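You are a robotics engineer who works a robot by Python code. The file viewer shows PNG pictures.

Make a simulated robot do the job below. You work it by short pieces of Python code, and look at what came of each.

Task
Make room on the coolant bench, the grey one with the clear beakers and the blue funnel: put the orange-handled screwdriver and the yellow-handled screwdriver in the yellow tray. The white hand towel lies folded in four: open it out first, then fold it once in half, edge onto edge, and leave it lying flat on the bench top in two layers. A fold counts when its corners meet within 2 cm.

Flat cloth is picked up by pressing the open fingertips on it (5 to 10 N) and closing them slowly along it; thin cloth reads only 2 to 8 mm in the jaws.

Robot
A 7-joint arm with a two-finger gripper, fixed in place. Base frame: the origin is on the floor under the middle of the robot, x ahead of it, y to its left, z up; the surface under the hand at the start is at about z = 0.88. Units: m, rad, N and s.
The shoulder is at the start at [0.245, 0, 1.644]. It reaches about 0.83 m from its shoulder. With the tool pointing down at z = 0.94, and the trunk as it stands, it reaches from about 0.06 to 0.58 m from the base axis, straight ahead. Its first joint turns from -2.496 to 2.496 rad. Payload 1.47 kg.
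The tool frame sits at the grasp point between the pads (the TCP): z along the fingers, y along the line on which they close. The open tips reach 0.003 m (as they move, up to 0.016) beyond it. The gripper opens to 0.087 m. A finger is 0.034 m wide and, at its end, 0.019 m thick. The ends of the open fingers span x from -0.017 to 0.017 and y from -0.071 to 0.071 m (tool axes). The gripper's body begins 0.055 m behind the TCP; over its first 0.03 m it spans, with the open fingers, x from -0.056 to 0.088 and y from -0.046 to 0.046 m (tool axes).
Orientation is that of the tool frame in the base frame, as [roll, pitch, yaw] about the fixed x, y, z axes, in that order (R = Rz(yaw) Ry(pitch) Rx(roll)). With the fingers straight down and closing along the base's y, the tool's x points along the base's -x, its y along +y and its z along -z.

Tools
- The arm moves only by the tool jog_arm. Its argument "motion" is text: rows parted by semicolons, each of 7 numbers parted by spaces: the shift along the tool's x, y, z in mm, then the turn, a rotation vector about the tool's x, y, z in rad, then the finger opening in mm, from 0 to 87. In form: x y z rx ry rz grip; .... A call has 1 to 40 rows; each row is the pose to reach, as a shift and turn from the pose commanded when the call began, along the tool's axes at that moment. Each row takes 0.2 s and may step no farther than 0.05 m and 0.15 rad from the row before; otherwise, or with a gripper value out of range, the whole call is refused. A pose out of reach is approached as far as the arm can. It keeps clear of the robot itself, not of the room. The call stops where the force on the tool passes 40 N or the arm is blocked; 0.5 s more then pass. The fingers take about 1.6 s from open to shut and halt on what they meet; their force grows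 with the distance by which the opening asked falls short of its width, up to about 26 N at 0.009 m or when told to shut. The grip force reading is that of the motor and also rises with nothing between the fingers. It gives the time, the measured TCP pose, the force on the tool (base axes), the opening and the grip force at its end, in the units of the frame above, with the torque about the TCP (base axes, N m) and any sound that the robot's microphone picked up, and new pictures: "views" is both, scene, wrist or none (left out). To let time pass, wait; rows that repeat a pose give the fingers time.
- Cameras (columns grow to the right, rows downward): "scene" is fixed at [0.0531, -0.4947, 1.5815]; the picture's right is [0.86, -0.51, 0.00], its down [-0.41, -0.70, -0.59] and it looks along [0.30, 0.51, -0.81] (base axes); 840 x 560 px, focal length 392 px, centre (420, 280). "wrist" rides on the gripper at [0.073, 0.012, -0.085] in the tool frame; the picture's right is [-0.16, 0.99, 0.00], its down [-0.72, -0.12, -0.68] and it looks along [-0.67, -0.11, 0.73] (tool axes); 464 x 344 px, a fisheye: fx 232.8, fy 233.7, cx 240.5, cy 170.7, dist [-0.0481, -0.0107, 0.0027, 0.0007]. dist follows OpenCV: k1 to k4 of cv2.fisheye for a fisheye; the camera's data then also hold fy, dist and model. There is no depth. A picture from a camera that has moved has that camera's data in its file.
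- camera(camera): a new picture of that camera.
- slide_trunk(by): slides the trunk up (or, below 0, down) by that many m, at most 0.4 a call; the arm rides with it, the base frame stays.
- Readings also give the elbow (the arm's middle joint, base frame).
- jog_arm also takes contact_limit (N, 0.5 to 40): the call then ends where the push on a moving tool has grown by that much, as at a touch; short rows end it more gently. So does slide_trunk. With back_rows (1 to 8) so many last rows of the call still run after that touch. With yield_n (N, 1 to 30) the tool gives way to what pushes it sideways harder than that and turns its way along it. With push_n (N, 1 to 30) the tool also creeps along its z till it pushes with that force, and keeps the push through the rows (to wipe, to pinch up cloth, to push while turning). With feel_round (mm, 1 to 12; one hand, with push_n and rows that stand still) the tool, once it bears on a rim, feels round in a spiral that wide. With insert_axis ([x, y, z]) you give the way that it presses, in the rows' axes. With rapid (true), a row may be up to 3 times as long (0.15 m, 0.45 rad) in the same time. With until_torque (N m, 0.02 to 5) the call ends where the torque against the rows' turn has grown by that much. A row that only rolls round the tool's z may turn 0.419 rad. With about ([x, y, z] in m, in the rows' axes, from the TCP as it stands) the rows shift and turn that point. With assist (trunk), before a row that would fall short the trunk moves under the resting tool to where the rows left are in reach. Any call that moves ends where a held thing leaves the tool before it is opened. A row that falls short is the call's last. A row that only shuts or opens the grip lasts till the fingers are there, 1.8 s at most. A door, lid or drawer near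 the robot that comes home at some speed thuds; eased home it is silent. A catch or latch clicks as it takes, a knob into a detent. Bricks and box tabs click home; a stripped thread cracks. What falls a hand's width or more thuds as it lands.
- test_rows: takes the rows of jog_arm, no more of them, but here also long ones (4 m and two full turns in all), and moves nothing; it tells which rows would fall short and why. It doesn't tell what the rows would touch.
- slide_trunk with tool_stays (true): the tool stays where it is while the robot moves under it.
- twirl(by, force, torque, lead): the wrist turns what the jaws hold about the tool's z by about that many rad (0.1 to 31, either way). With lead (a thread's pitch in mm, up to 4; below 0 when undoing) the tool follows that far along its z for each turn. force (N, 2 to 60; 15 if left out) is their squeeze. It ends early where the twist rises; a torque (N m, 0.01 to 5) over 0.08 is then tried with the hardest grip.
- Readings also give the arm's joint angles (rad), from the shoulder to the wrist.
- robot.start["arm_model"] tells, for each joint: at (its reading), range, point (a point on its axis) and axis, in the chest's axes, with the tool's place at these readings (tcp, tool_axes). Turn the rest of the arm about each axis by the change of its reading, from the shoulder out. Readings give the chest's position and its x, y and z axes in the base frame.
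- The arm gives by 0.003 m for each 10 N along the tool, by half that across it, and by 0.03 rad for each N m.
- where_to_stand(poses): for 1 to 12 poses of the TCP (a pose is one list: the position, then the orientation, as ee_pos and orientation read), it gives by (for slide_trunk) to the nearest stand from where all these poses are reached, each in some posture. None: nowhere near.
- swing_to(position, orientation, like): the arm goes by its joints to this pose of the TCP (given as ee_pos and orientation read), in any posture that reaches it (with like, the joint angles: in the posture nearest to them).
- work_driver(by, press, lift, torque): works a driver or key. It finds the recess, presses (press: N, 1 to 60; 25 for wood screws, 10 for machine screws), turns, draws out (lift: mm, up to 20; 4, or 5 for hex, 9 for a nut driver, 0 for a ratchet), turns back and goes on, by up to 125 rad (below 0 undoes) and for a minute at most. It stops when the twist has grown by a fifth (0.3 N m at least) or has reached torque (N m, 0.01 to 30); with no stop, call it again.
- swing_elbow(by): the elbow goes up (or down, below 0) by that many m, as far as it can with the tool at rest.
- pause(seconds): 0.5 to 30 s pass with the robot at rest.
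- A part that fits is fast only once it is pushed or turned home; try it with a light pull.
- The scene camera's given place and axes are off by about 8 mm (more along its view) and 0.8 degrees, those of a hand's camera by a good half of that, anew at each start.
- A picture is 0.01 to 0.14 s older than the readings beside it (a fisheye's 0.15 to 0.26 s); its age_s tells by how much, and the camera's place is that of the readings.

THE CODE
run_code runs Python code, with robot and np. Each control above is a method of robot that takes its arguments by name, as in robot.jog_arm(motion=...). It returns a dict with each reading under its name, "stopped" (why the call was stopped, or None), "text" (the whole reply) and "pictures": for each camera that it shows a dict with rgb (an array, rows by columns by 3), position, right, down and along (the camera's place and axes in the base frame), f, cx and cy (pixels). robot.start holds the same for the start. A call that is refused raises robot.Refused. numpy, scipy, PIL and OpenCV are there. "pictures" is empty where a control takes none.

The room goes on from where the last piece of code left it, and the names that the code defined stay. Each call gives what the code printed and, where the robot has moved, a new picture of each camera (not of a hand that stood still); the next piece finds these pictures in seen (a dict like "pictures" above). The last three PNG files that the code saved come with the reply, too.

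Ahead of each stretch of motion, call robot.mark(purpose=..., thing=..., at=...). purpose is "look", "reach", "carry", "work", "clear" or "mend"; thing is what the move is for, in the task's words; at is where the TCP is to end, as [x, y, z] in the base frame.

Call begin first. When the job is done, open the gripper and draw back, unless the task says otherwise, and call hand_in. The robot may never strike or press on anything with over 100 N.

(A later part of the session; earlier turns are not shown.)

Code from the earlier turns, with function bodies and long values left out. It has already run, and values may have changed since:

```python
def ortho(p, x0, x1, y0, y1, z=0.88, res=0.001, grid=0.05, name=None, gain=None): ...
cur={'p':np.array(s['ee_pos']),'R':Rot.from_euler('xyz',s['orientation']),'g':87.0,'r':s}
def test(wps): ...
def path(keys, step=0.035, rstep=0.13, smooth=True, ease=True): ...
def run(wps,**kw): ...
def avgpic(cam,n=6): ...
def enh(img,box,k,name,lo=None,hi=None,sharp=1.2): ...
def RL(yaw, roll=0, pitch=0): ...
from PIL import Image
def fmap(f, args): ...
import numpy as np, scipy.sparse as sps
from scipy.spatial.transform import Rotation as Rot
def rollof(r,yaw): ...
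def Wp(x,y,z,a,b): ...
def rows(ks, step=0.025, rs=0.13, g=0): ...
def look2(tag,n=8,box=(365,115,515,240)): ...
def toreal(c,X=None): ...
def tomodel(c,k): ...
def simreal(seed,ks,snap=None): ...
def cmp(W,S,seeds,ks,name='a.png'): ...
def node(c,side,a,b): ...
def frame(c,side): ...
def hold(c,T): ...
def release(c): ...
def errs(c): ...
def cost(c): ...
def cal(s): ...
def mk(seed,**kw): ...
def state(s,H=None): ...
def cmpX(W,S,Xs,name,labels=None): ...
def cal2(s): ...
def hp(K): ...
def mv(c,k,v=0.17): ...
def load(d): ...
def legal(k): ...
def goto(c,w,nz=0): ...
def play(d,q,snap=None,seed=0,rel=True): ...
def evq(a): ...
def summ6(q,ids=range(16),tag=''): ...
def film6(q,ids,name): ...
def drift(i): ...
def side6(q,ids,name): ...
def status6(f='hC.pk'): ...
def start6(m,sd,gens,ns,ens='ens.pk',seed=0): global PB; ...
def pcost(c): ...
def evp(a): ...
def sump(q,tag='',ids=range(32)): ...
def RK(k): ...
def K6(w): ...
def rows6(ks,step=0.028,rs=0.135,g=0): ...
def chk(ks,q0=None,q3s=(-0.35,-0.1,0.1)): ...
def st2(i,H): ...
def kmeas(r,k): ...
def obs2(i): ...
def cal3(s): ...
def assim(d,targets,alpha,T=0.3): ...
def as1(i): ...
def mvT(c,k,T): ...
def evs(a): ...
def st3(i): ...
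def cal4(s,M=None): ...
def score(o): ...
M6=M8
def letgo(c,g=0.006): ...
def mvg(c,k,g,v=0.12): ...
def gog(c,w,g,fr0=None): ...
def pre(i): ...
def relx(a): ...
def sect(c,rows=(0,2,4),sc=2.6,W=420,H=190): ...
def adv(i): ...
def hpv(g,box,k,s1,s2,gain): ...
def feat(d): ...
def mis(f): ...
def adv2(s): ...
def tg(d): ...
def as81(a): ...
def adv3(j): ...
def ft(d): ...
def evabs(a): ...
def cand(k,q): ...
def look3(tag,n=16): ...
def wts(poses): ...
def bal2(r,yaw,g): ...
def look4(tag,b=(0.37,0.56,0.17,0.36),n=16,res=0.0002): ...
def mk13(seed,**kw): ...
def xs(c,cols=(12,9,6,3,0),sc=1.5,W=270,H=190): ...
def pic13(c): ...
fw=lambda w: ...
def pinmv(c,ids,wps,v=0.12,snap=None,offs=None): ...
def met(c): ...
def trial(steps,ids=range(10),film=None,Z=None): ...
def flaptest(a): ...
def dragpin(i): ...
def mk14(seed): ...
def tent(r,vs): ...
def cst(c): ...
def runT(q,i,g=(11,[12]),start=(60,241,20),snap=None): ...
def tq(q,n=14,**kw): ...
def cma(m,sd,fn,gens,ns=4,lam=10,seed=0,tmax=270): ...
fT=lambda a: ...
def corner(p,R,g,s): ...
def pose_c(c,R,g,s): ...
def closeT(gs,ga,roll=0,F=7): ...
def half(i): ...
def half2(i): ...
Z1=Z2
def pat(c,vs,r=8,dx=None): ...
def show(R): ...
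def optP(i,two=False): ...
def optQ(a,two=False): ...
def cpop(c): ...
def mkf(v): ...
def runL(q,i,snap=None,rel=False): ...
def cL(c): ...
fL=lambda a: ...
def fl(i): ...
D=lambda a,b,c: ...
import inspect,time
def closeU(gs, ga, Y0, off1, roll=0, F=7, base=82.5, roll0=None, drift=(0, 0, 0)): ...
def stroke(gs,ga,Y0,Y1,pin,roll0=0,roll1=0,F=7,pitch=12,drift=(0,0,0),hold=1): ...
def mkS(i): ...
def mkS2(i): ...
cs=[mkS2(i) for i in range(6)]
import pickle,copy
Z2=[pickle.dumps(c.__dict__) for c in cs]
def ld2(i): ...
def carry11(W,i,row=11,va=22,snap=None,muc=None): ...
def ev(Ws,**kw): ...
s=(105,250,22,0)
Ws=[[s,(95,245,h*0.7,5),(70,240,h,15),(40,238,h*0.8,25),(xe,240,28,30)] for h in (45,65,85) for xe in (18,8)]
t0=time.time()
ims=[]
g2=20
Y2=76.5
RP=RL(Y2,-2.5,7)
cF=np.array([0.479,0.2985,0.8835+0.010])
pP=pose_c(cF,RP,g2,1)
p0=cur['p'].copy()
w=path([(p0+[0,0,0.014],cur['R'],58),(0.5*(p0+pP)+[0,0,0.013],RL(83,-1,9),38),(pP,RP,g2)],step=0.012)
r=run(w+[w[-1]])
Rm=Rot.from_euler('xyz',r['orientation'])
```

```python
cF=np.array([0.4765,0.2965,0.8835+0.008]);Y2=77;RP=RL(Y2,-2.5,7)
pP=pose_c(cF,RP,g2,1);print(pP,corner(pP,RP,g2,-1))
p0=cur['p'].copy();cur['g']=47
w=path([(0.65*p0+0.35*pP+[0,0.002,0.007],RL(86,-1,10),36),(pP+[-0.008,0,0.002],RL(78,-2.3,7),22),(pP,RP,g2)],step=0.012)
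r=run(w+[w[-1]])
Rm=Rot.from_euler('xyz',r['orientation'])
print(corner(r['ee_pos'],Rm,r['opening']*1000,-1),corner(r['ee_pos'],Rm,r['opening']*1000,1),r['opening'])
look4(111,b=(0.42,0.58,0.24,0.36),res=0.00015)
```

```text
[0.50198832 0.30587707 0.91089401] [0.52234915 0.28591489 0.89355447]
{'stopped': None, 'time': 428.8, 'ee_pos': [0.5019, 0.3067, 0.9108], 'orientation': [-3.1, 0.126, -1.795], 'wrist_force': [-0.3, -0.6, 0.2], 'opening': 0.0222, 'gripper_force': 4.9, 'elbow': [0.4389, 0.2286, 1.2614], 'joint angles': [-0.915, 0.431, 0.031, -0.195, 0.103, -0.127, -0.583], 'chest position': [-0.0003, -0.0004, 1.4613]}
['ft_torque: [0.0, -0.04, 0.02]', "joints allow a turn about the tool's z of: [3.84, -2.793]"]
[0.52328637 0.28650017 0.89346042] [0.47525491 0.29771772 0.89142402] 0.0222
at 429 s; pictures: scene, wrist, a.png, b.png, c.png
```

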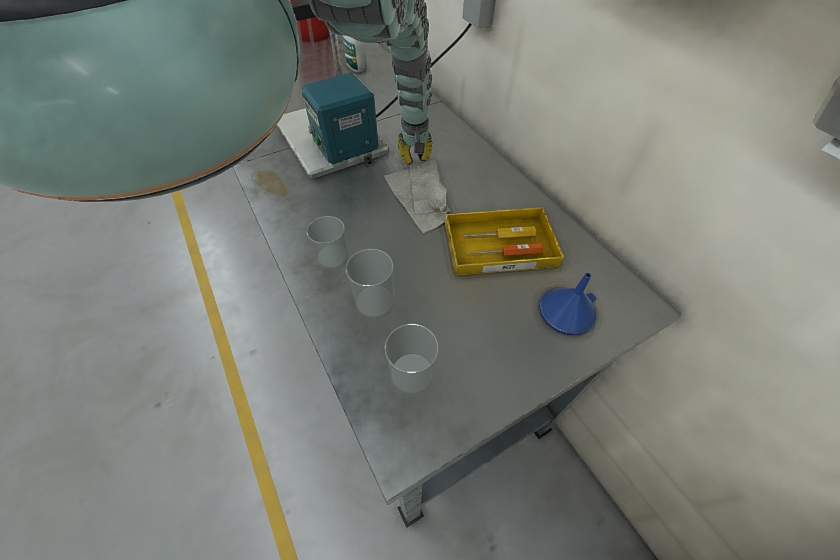

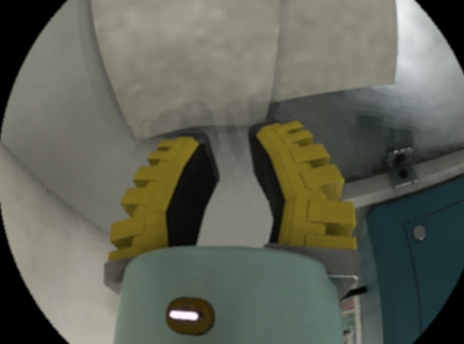

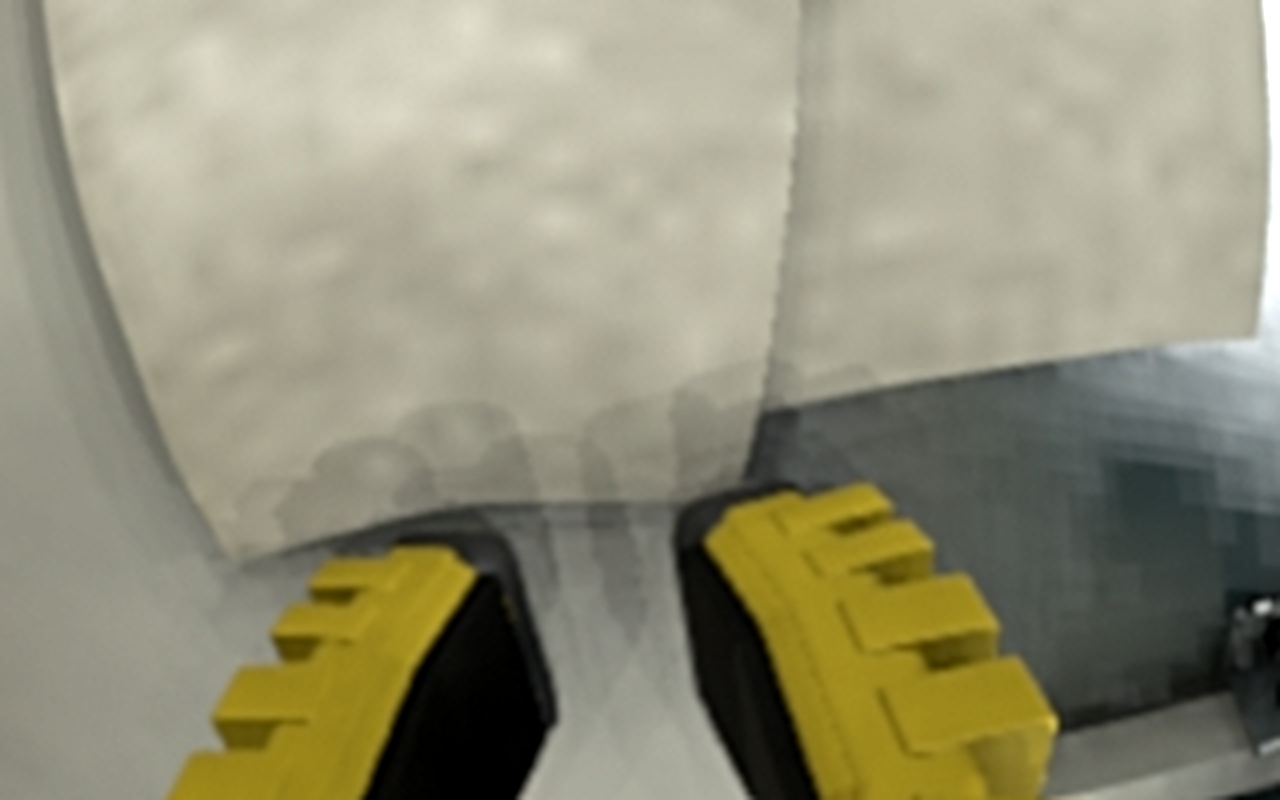

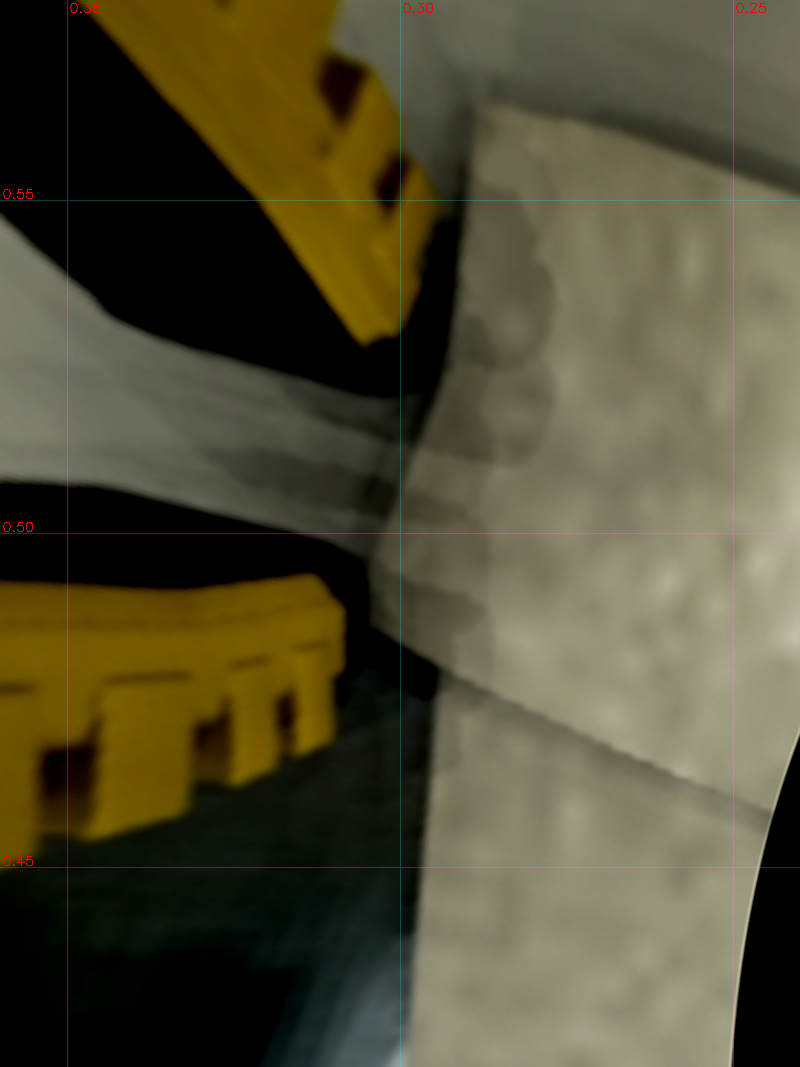

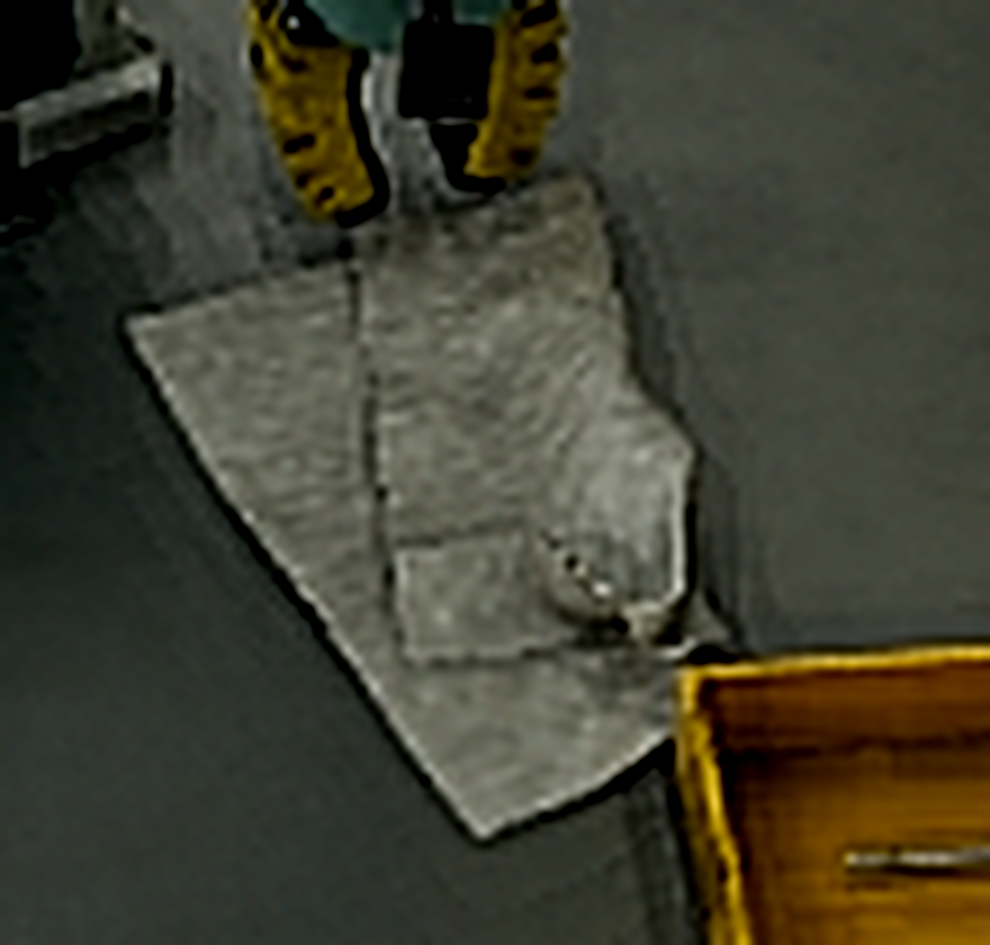

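```python
robot.mark(purpose='reach',thing='white hand towel',at=[0.510,0.303,0.899])
p0=cur['p'].copy()
r=run([(p0+[-0.0005,0,-d],RP,g2) for d in (0.003,0.006,0.009,0.012,0.015)],contact_limit=4)
print(bal2(r,Y2,g2))
r=run([(cur['p'],RP,g2)]*3,push_n=7)
Rm=Rot.from_euler('xyz',r['orientation'])
print(corner(r['ee_pos'],Rm,r['opening']*1000,-1),corner(r['ee_pos'],Rm,r['opening']*1000,1),bal2(r,Y2,g2),rollof(r,Y2))
look4(112,b=(0.42,0.58,0.24,0.36),res=0.00015)
```

```text
{'stopped': "stopped in row 5: the force on the tool changed by as much as was asked; the commanded pose now lies on the row's line, as far along as the tool got", 'time': 430.5, 'ee_pos': [0.502, 0.307, 0.8988], 'orientation': [-3.097, 0.128, -1.793], 'wrist_force': [0.3, 0.8, 1.2], 'opening': 0.0222, 'gripper_force': 5.0, 'elbow': [0.4317, 0.2259, 1.2495], 'joint angles': [-0.915, 0.407, 0.031, -0.164, 0.101, -0.143, -0.576], 'chest position': [-0.0003, -0.0004, 1.4613]}
['ft_torque: [0.02, 0.02, -0.02]', "joints allow a turn about the tool's z of: [3.665, -2.793]", "stopped in row 5: the force on the tool changed by as much as was asked; the commanded pose now lies on the row's line, as far along as the tool got"]
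(np.float64(1.2), np.float64(21.5), np.float64(-0.1), 'half span', 23.6)
{'stopped': None, 'time': 431.3, 'ee_pos': [0.5002, 0.3069, 0.8988], 'orientation': [-3.106, 0.115, -1.797], 'wrist_force': [-1.3, 0.3, 7.3], 'opening': 0.0225, 'gripper_force': 5.4, 'elbow': [0.4314, 0.2218, 1.2464], 'joint angles': [-0.92, 0.398, 0.033, -0.152, 0.099, -0.157, -0.569], 'chest position': [-0.0001, -0.0002, 1.4614]}
['mean force: [-0.34, 0.75, 5.65]', 'ft_torque: [-0.01, 0.13, -0.01]', "joints allow a turn about the tool's z of: [3.665, -2.618]"]
[0.52156684 0.28647371 0.88149187] [0.47323347 0.29780541 0.87973586] (np.float64(7.3), np.float64(14.0), np.float64(1.3), 'half span', 23.6) (np.float64(-2.034349983824041), np.float64(6.571740478220743))
at 433 s; pictures: scene, wrist, a.png, b.png, c.png
```

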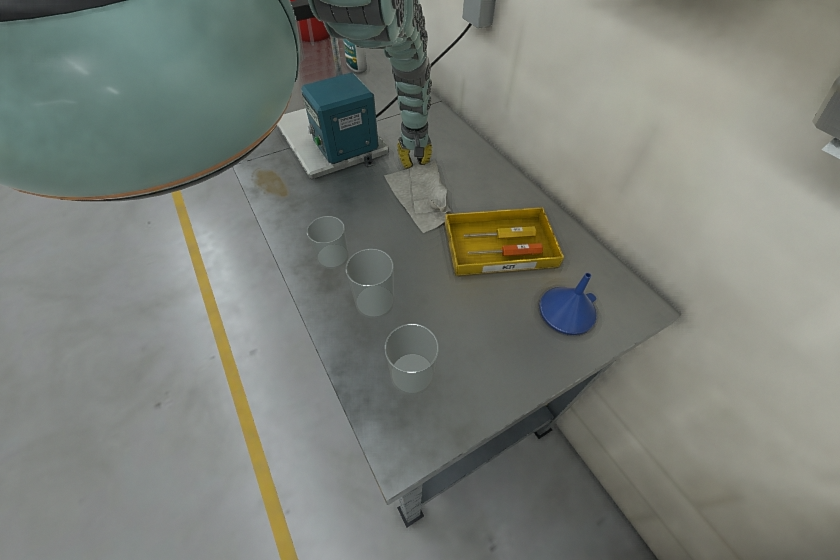

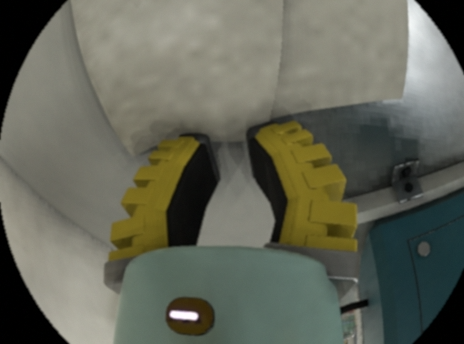

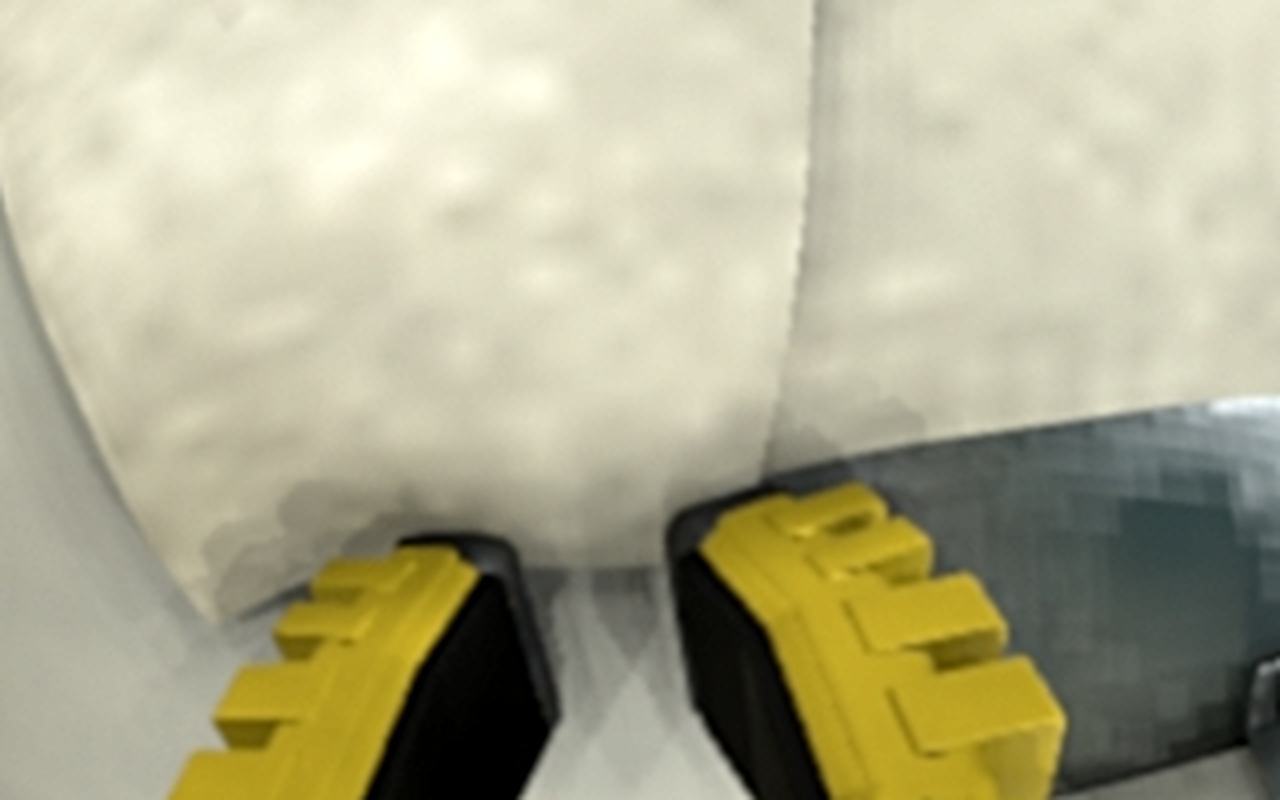

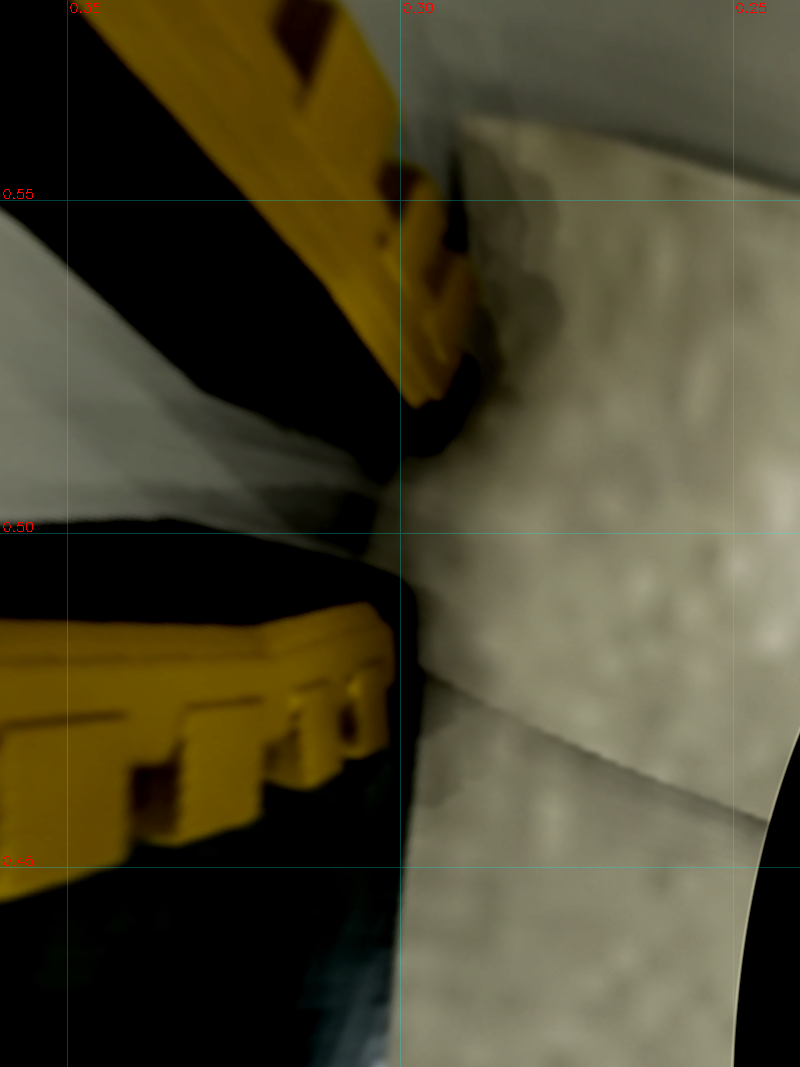

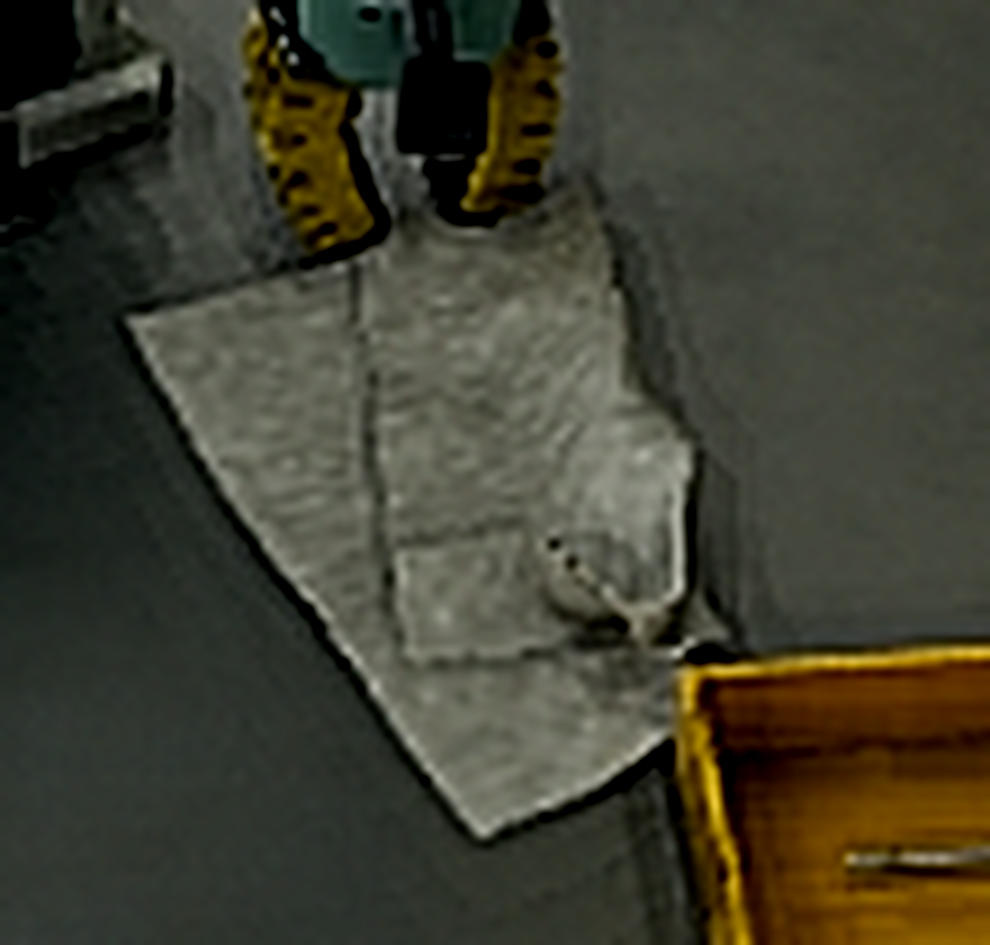

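```python
robot.mark(purpose='reach',thing='white hand towel',at=[0.511,0.305,0.899])
cur['R']=RP
r=stroke([16,12,8,4,0],20,77,69.5,-1,-2.3,-2.6,F=7,pitch=7,hold=2)
look4(113,b=(0.42,0.58,0.24,0.36),res=0.00015)
```

```text
{'stopped': None, 'time': 434.3, 'ee_pos': [0.5123, 0.3048, 0.8961], 'orientation': [-3.101, 0.11, -1.922], 'wrist_force': [-1.9, 0.0, 6.7], 'opening': 0.0071, 'gripper_force': 6.1, 'elbow': [0.4281, 0.222, 1.2366], 'joint angles': [-0.972, 0.375, 0.068, -0.108, 0.106, -0.194, -0.447], 'chest position': [-0.0003, -0.0003, 1.4613]}
['ft_torque: [-0.03, 0.1, 0.0]', "joints allow a turn about the tool's z of: [3.491, -2.793]"]
(np.float64(6.7), np.float64(8.2), np.float64(1.8), 'half span', 13.2) (np.float64(-2.2836904250840457), np.float64(6.299835422424895))
at 434 s; pictures: scene, wrist, a.png, b.png, c.png
```

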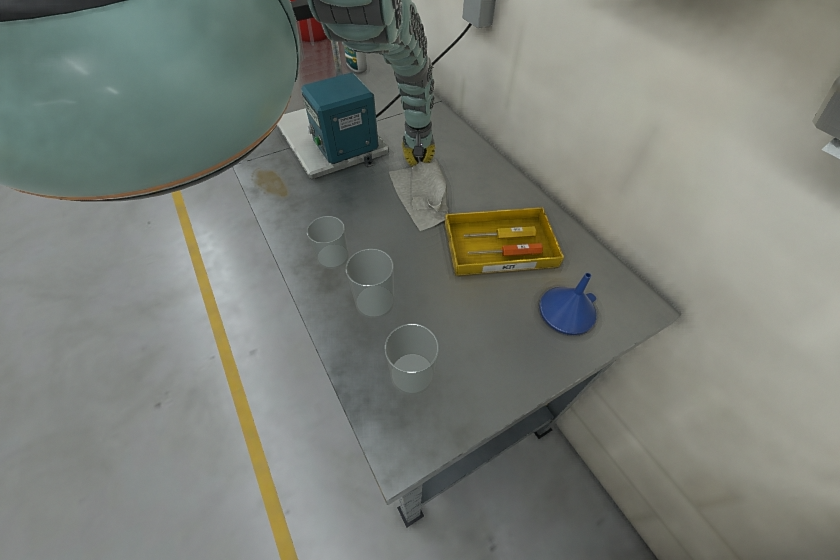

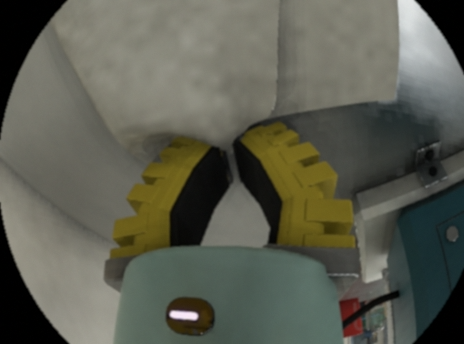

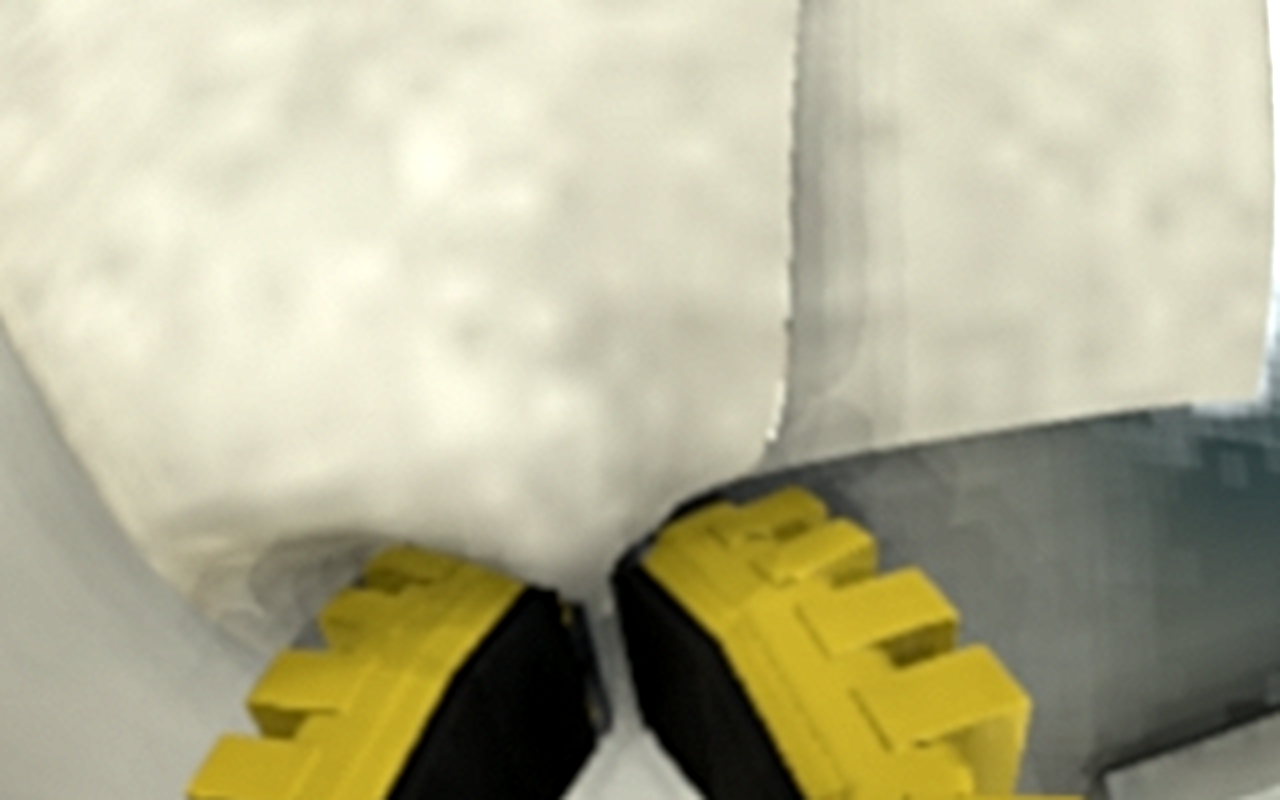

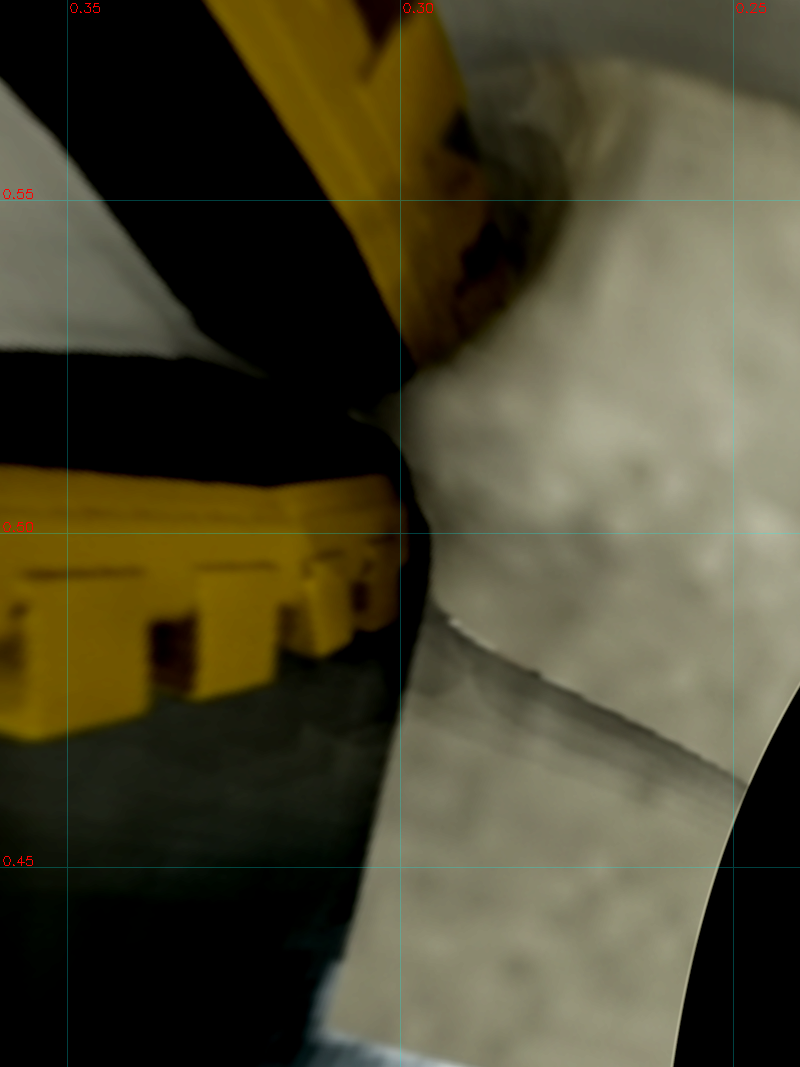

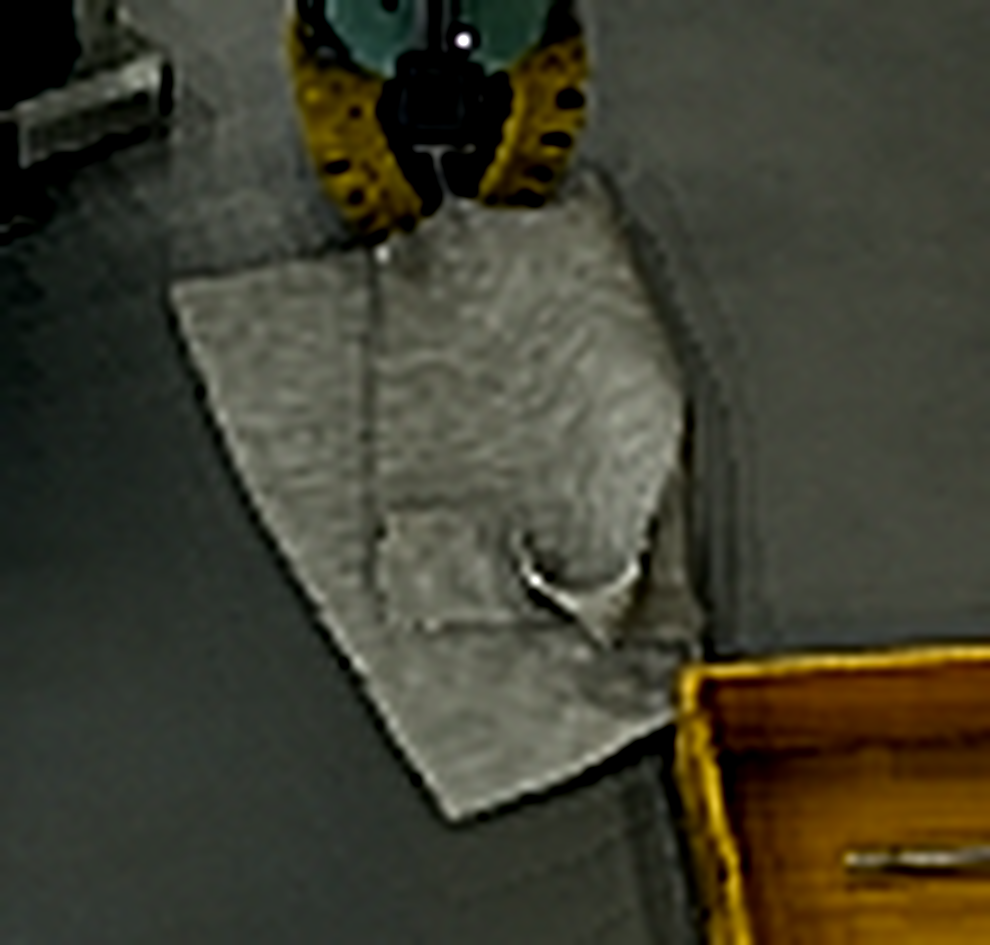

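```python
r=robot.pause(seconds=0.5);print(r['text'])
W=avgpic('wrist',16);enh(W['rgb'],(170,90,310,200),9,'a.png',sharp=0.8)
Image.fromarray(ortho(S113,0.33,0.62,0.02,0.35,z=0.885,res=0.0003,gain=(30,170))).save('b.png')
```

```text
time: 434.8
ee_pos: [0.5124, 0.3049, 0.8961]
orientation: [-3.097, 0.109, -1.923]
wrist_force: [-2.0, -0.9, 5.7]
mean force: [-1.73, -0.83, 5.37]
ft_torque: [-0.03, 0.11, -0.02]
opening: 0.0071
gripper_force: 6.4
joint angles: [-0.972, 0.375, 0.068, -0.108, 0.105, -0.192, -0.447]
elbow: [0.4281, 0.222, 1.2366]
trunk travel left (down, up): [-0.836, 0.404]
chest position: [-0.0002, -0.0003, 1.4613]
chest axes: [[1.0, 0.0, 0.0002], [0.0, 1.0, 0.0002], [-0.0002, -0.0002, 1.0]]
at 435 s; pictures: scene, wrist, a.png, b.png
```

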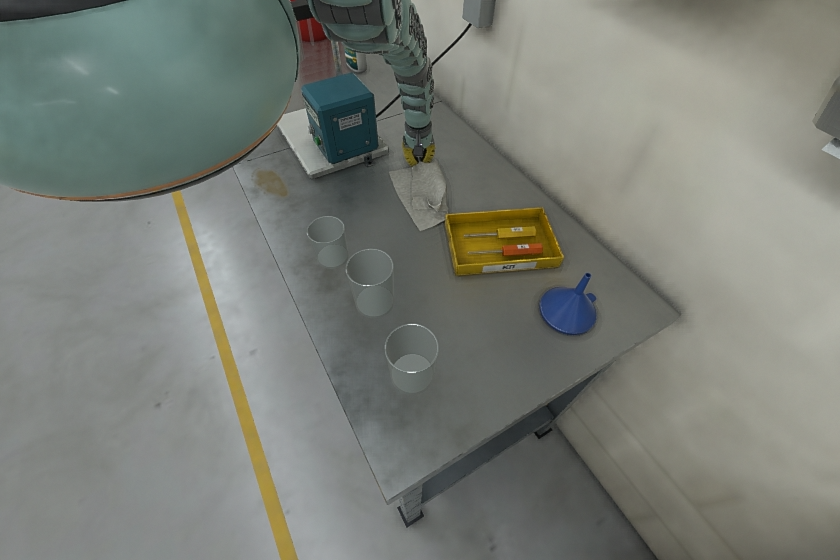

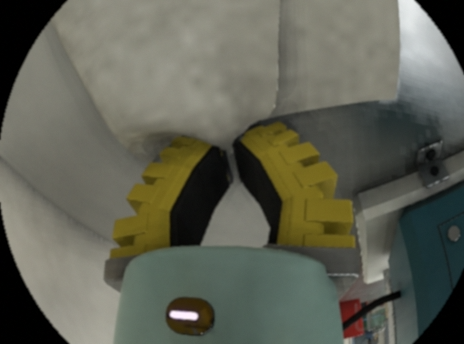

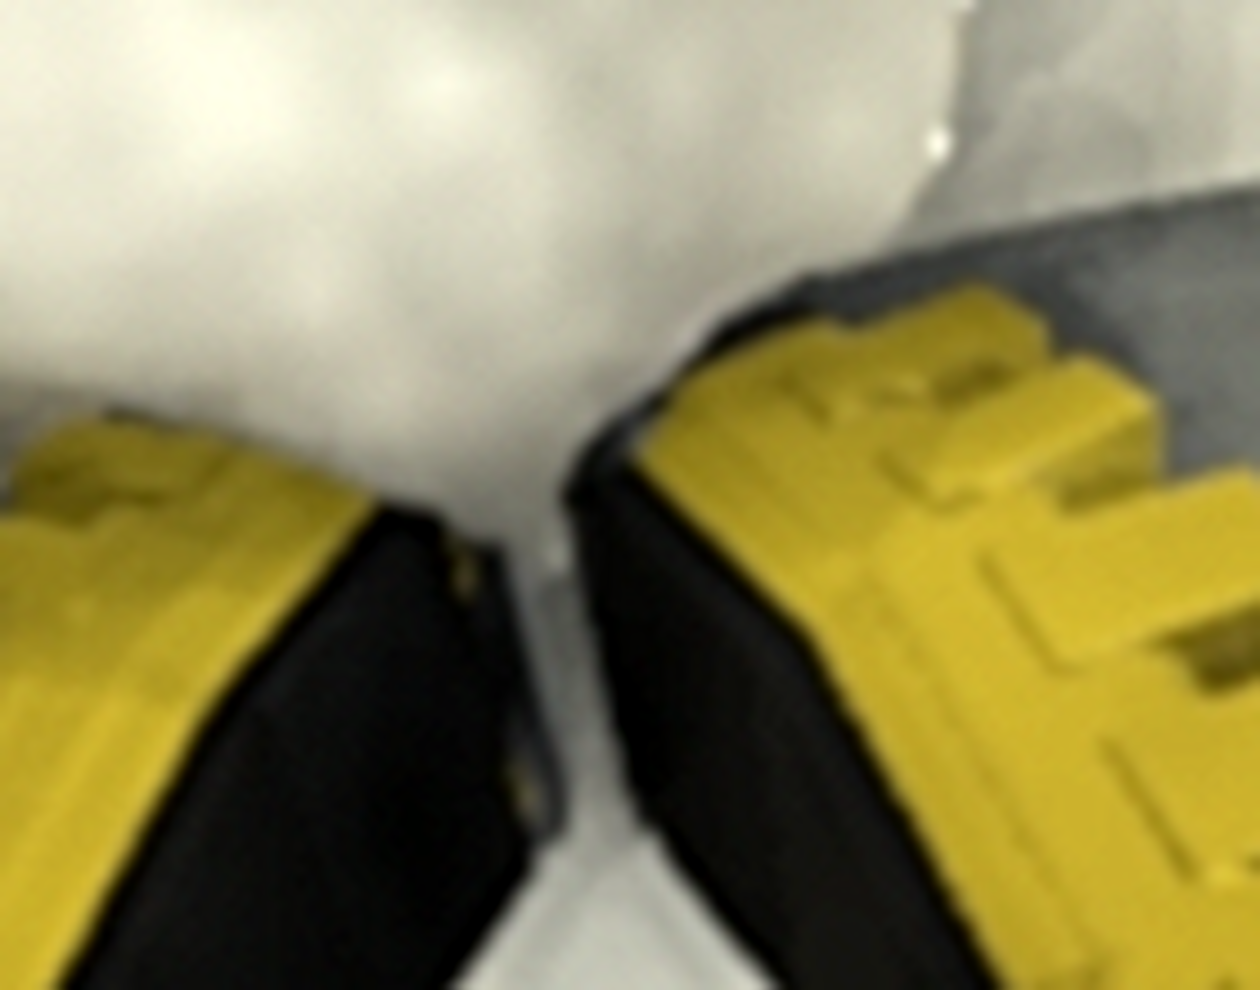

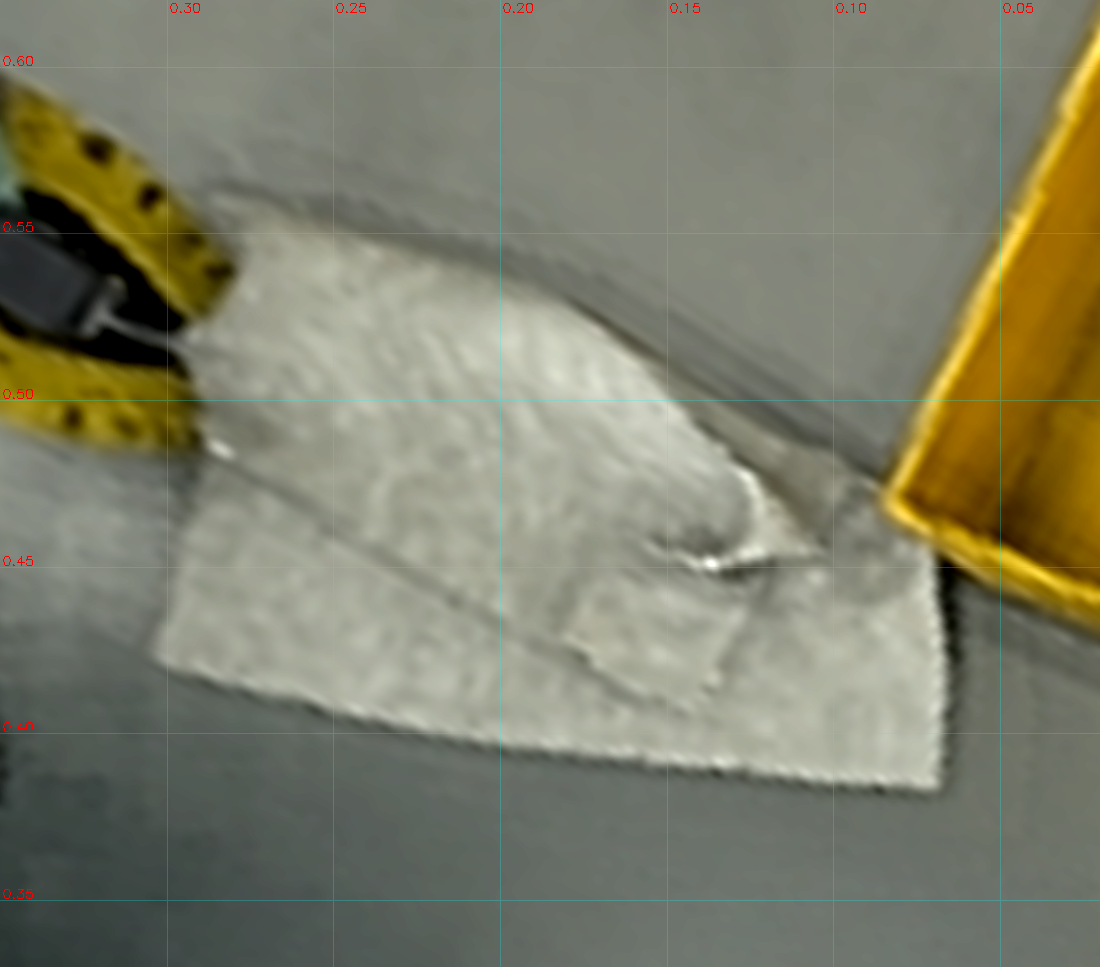

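```python
p0=cur['p'].copy();Rc=RL(69.5,-2.3,7)
robot.mark(purpose='carry',thing='white hand towel',at=[0.508,0.300,0.918])
r=run([(p0+[0,0,0.003],Rc,0),(p0+[0,-0.001,0.007],Rc,0),(p0+[-0.001,-0.002,0.012],Rc,0),(p0+[-0.003,-0.004,0.018],Rc,0),(p0+[-0.004,-0.005,0.023],Rc,0)])
look4(114,b=(0.40,0.58,0.22,0.36),res=0.00015)
```

```text
{'stopped': 'stopped in row 5: the held thing left the tool; the commanded pose is now the measured one', 'time': 436.2, 'ee_pos': [0.5113, 0.303, 0.9087], 'orientation': [-3.094, 0.13, -1.926], 'wrist_force': [0.6, 1.1, -0.1], 'opening': 0.0002, 'gripper_force': 12.6, 'elbow': [0.4398, 0.2277, 1.2604], 'joint angles': [-0.951, 0.421, 0.063, -0.182, 0.108, -0.134, -0.478], 'chest position': [-0.0002, -0.0003, 1.4613]}
['ft_torque: [-0.01, -0.02, 0.01]', "joints allow a turn about the tool's z of: [3.665, -2.967]", 'stopped in row 5: the held thing left the tool; the commanded pose is now the measured one']
at 436 s; pictures: scene, wrist, a.png, b.png, c.png
```

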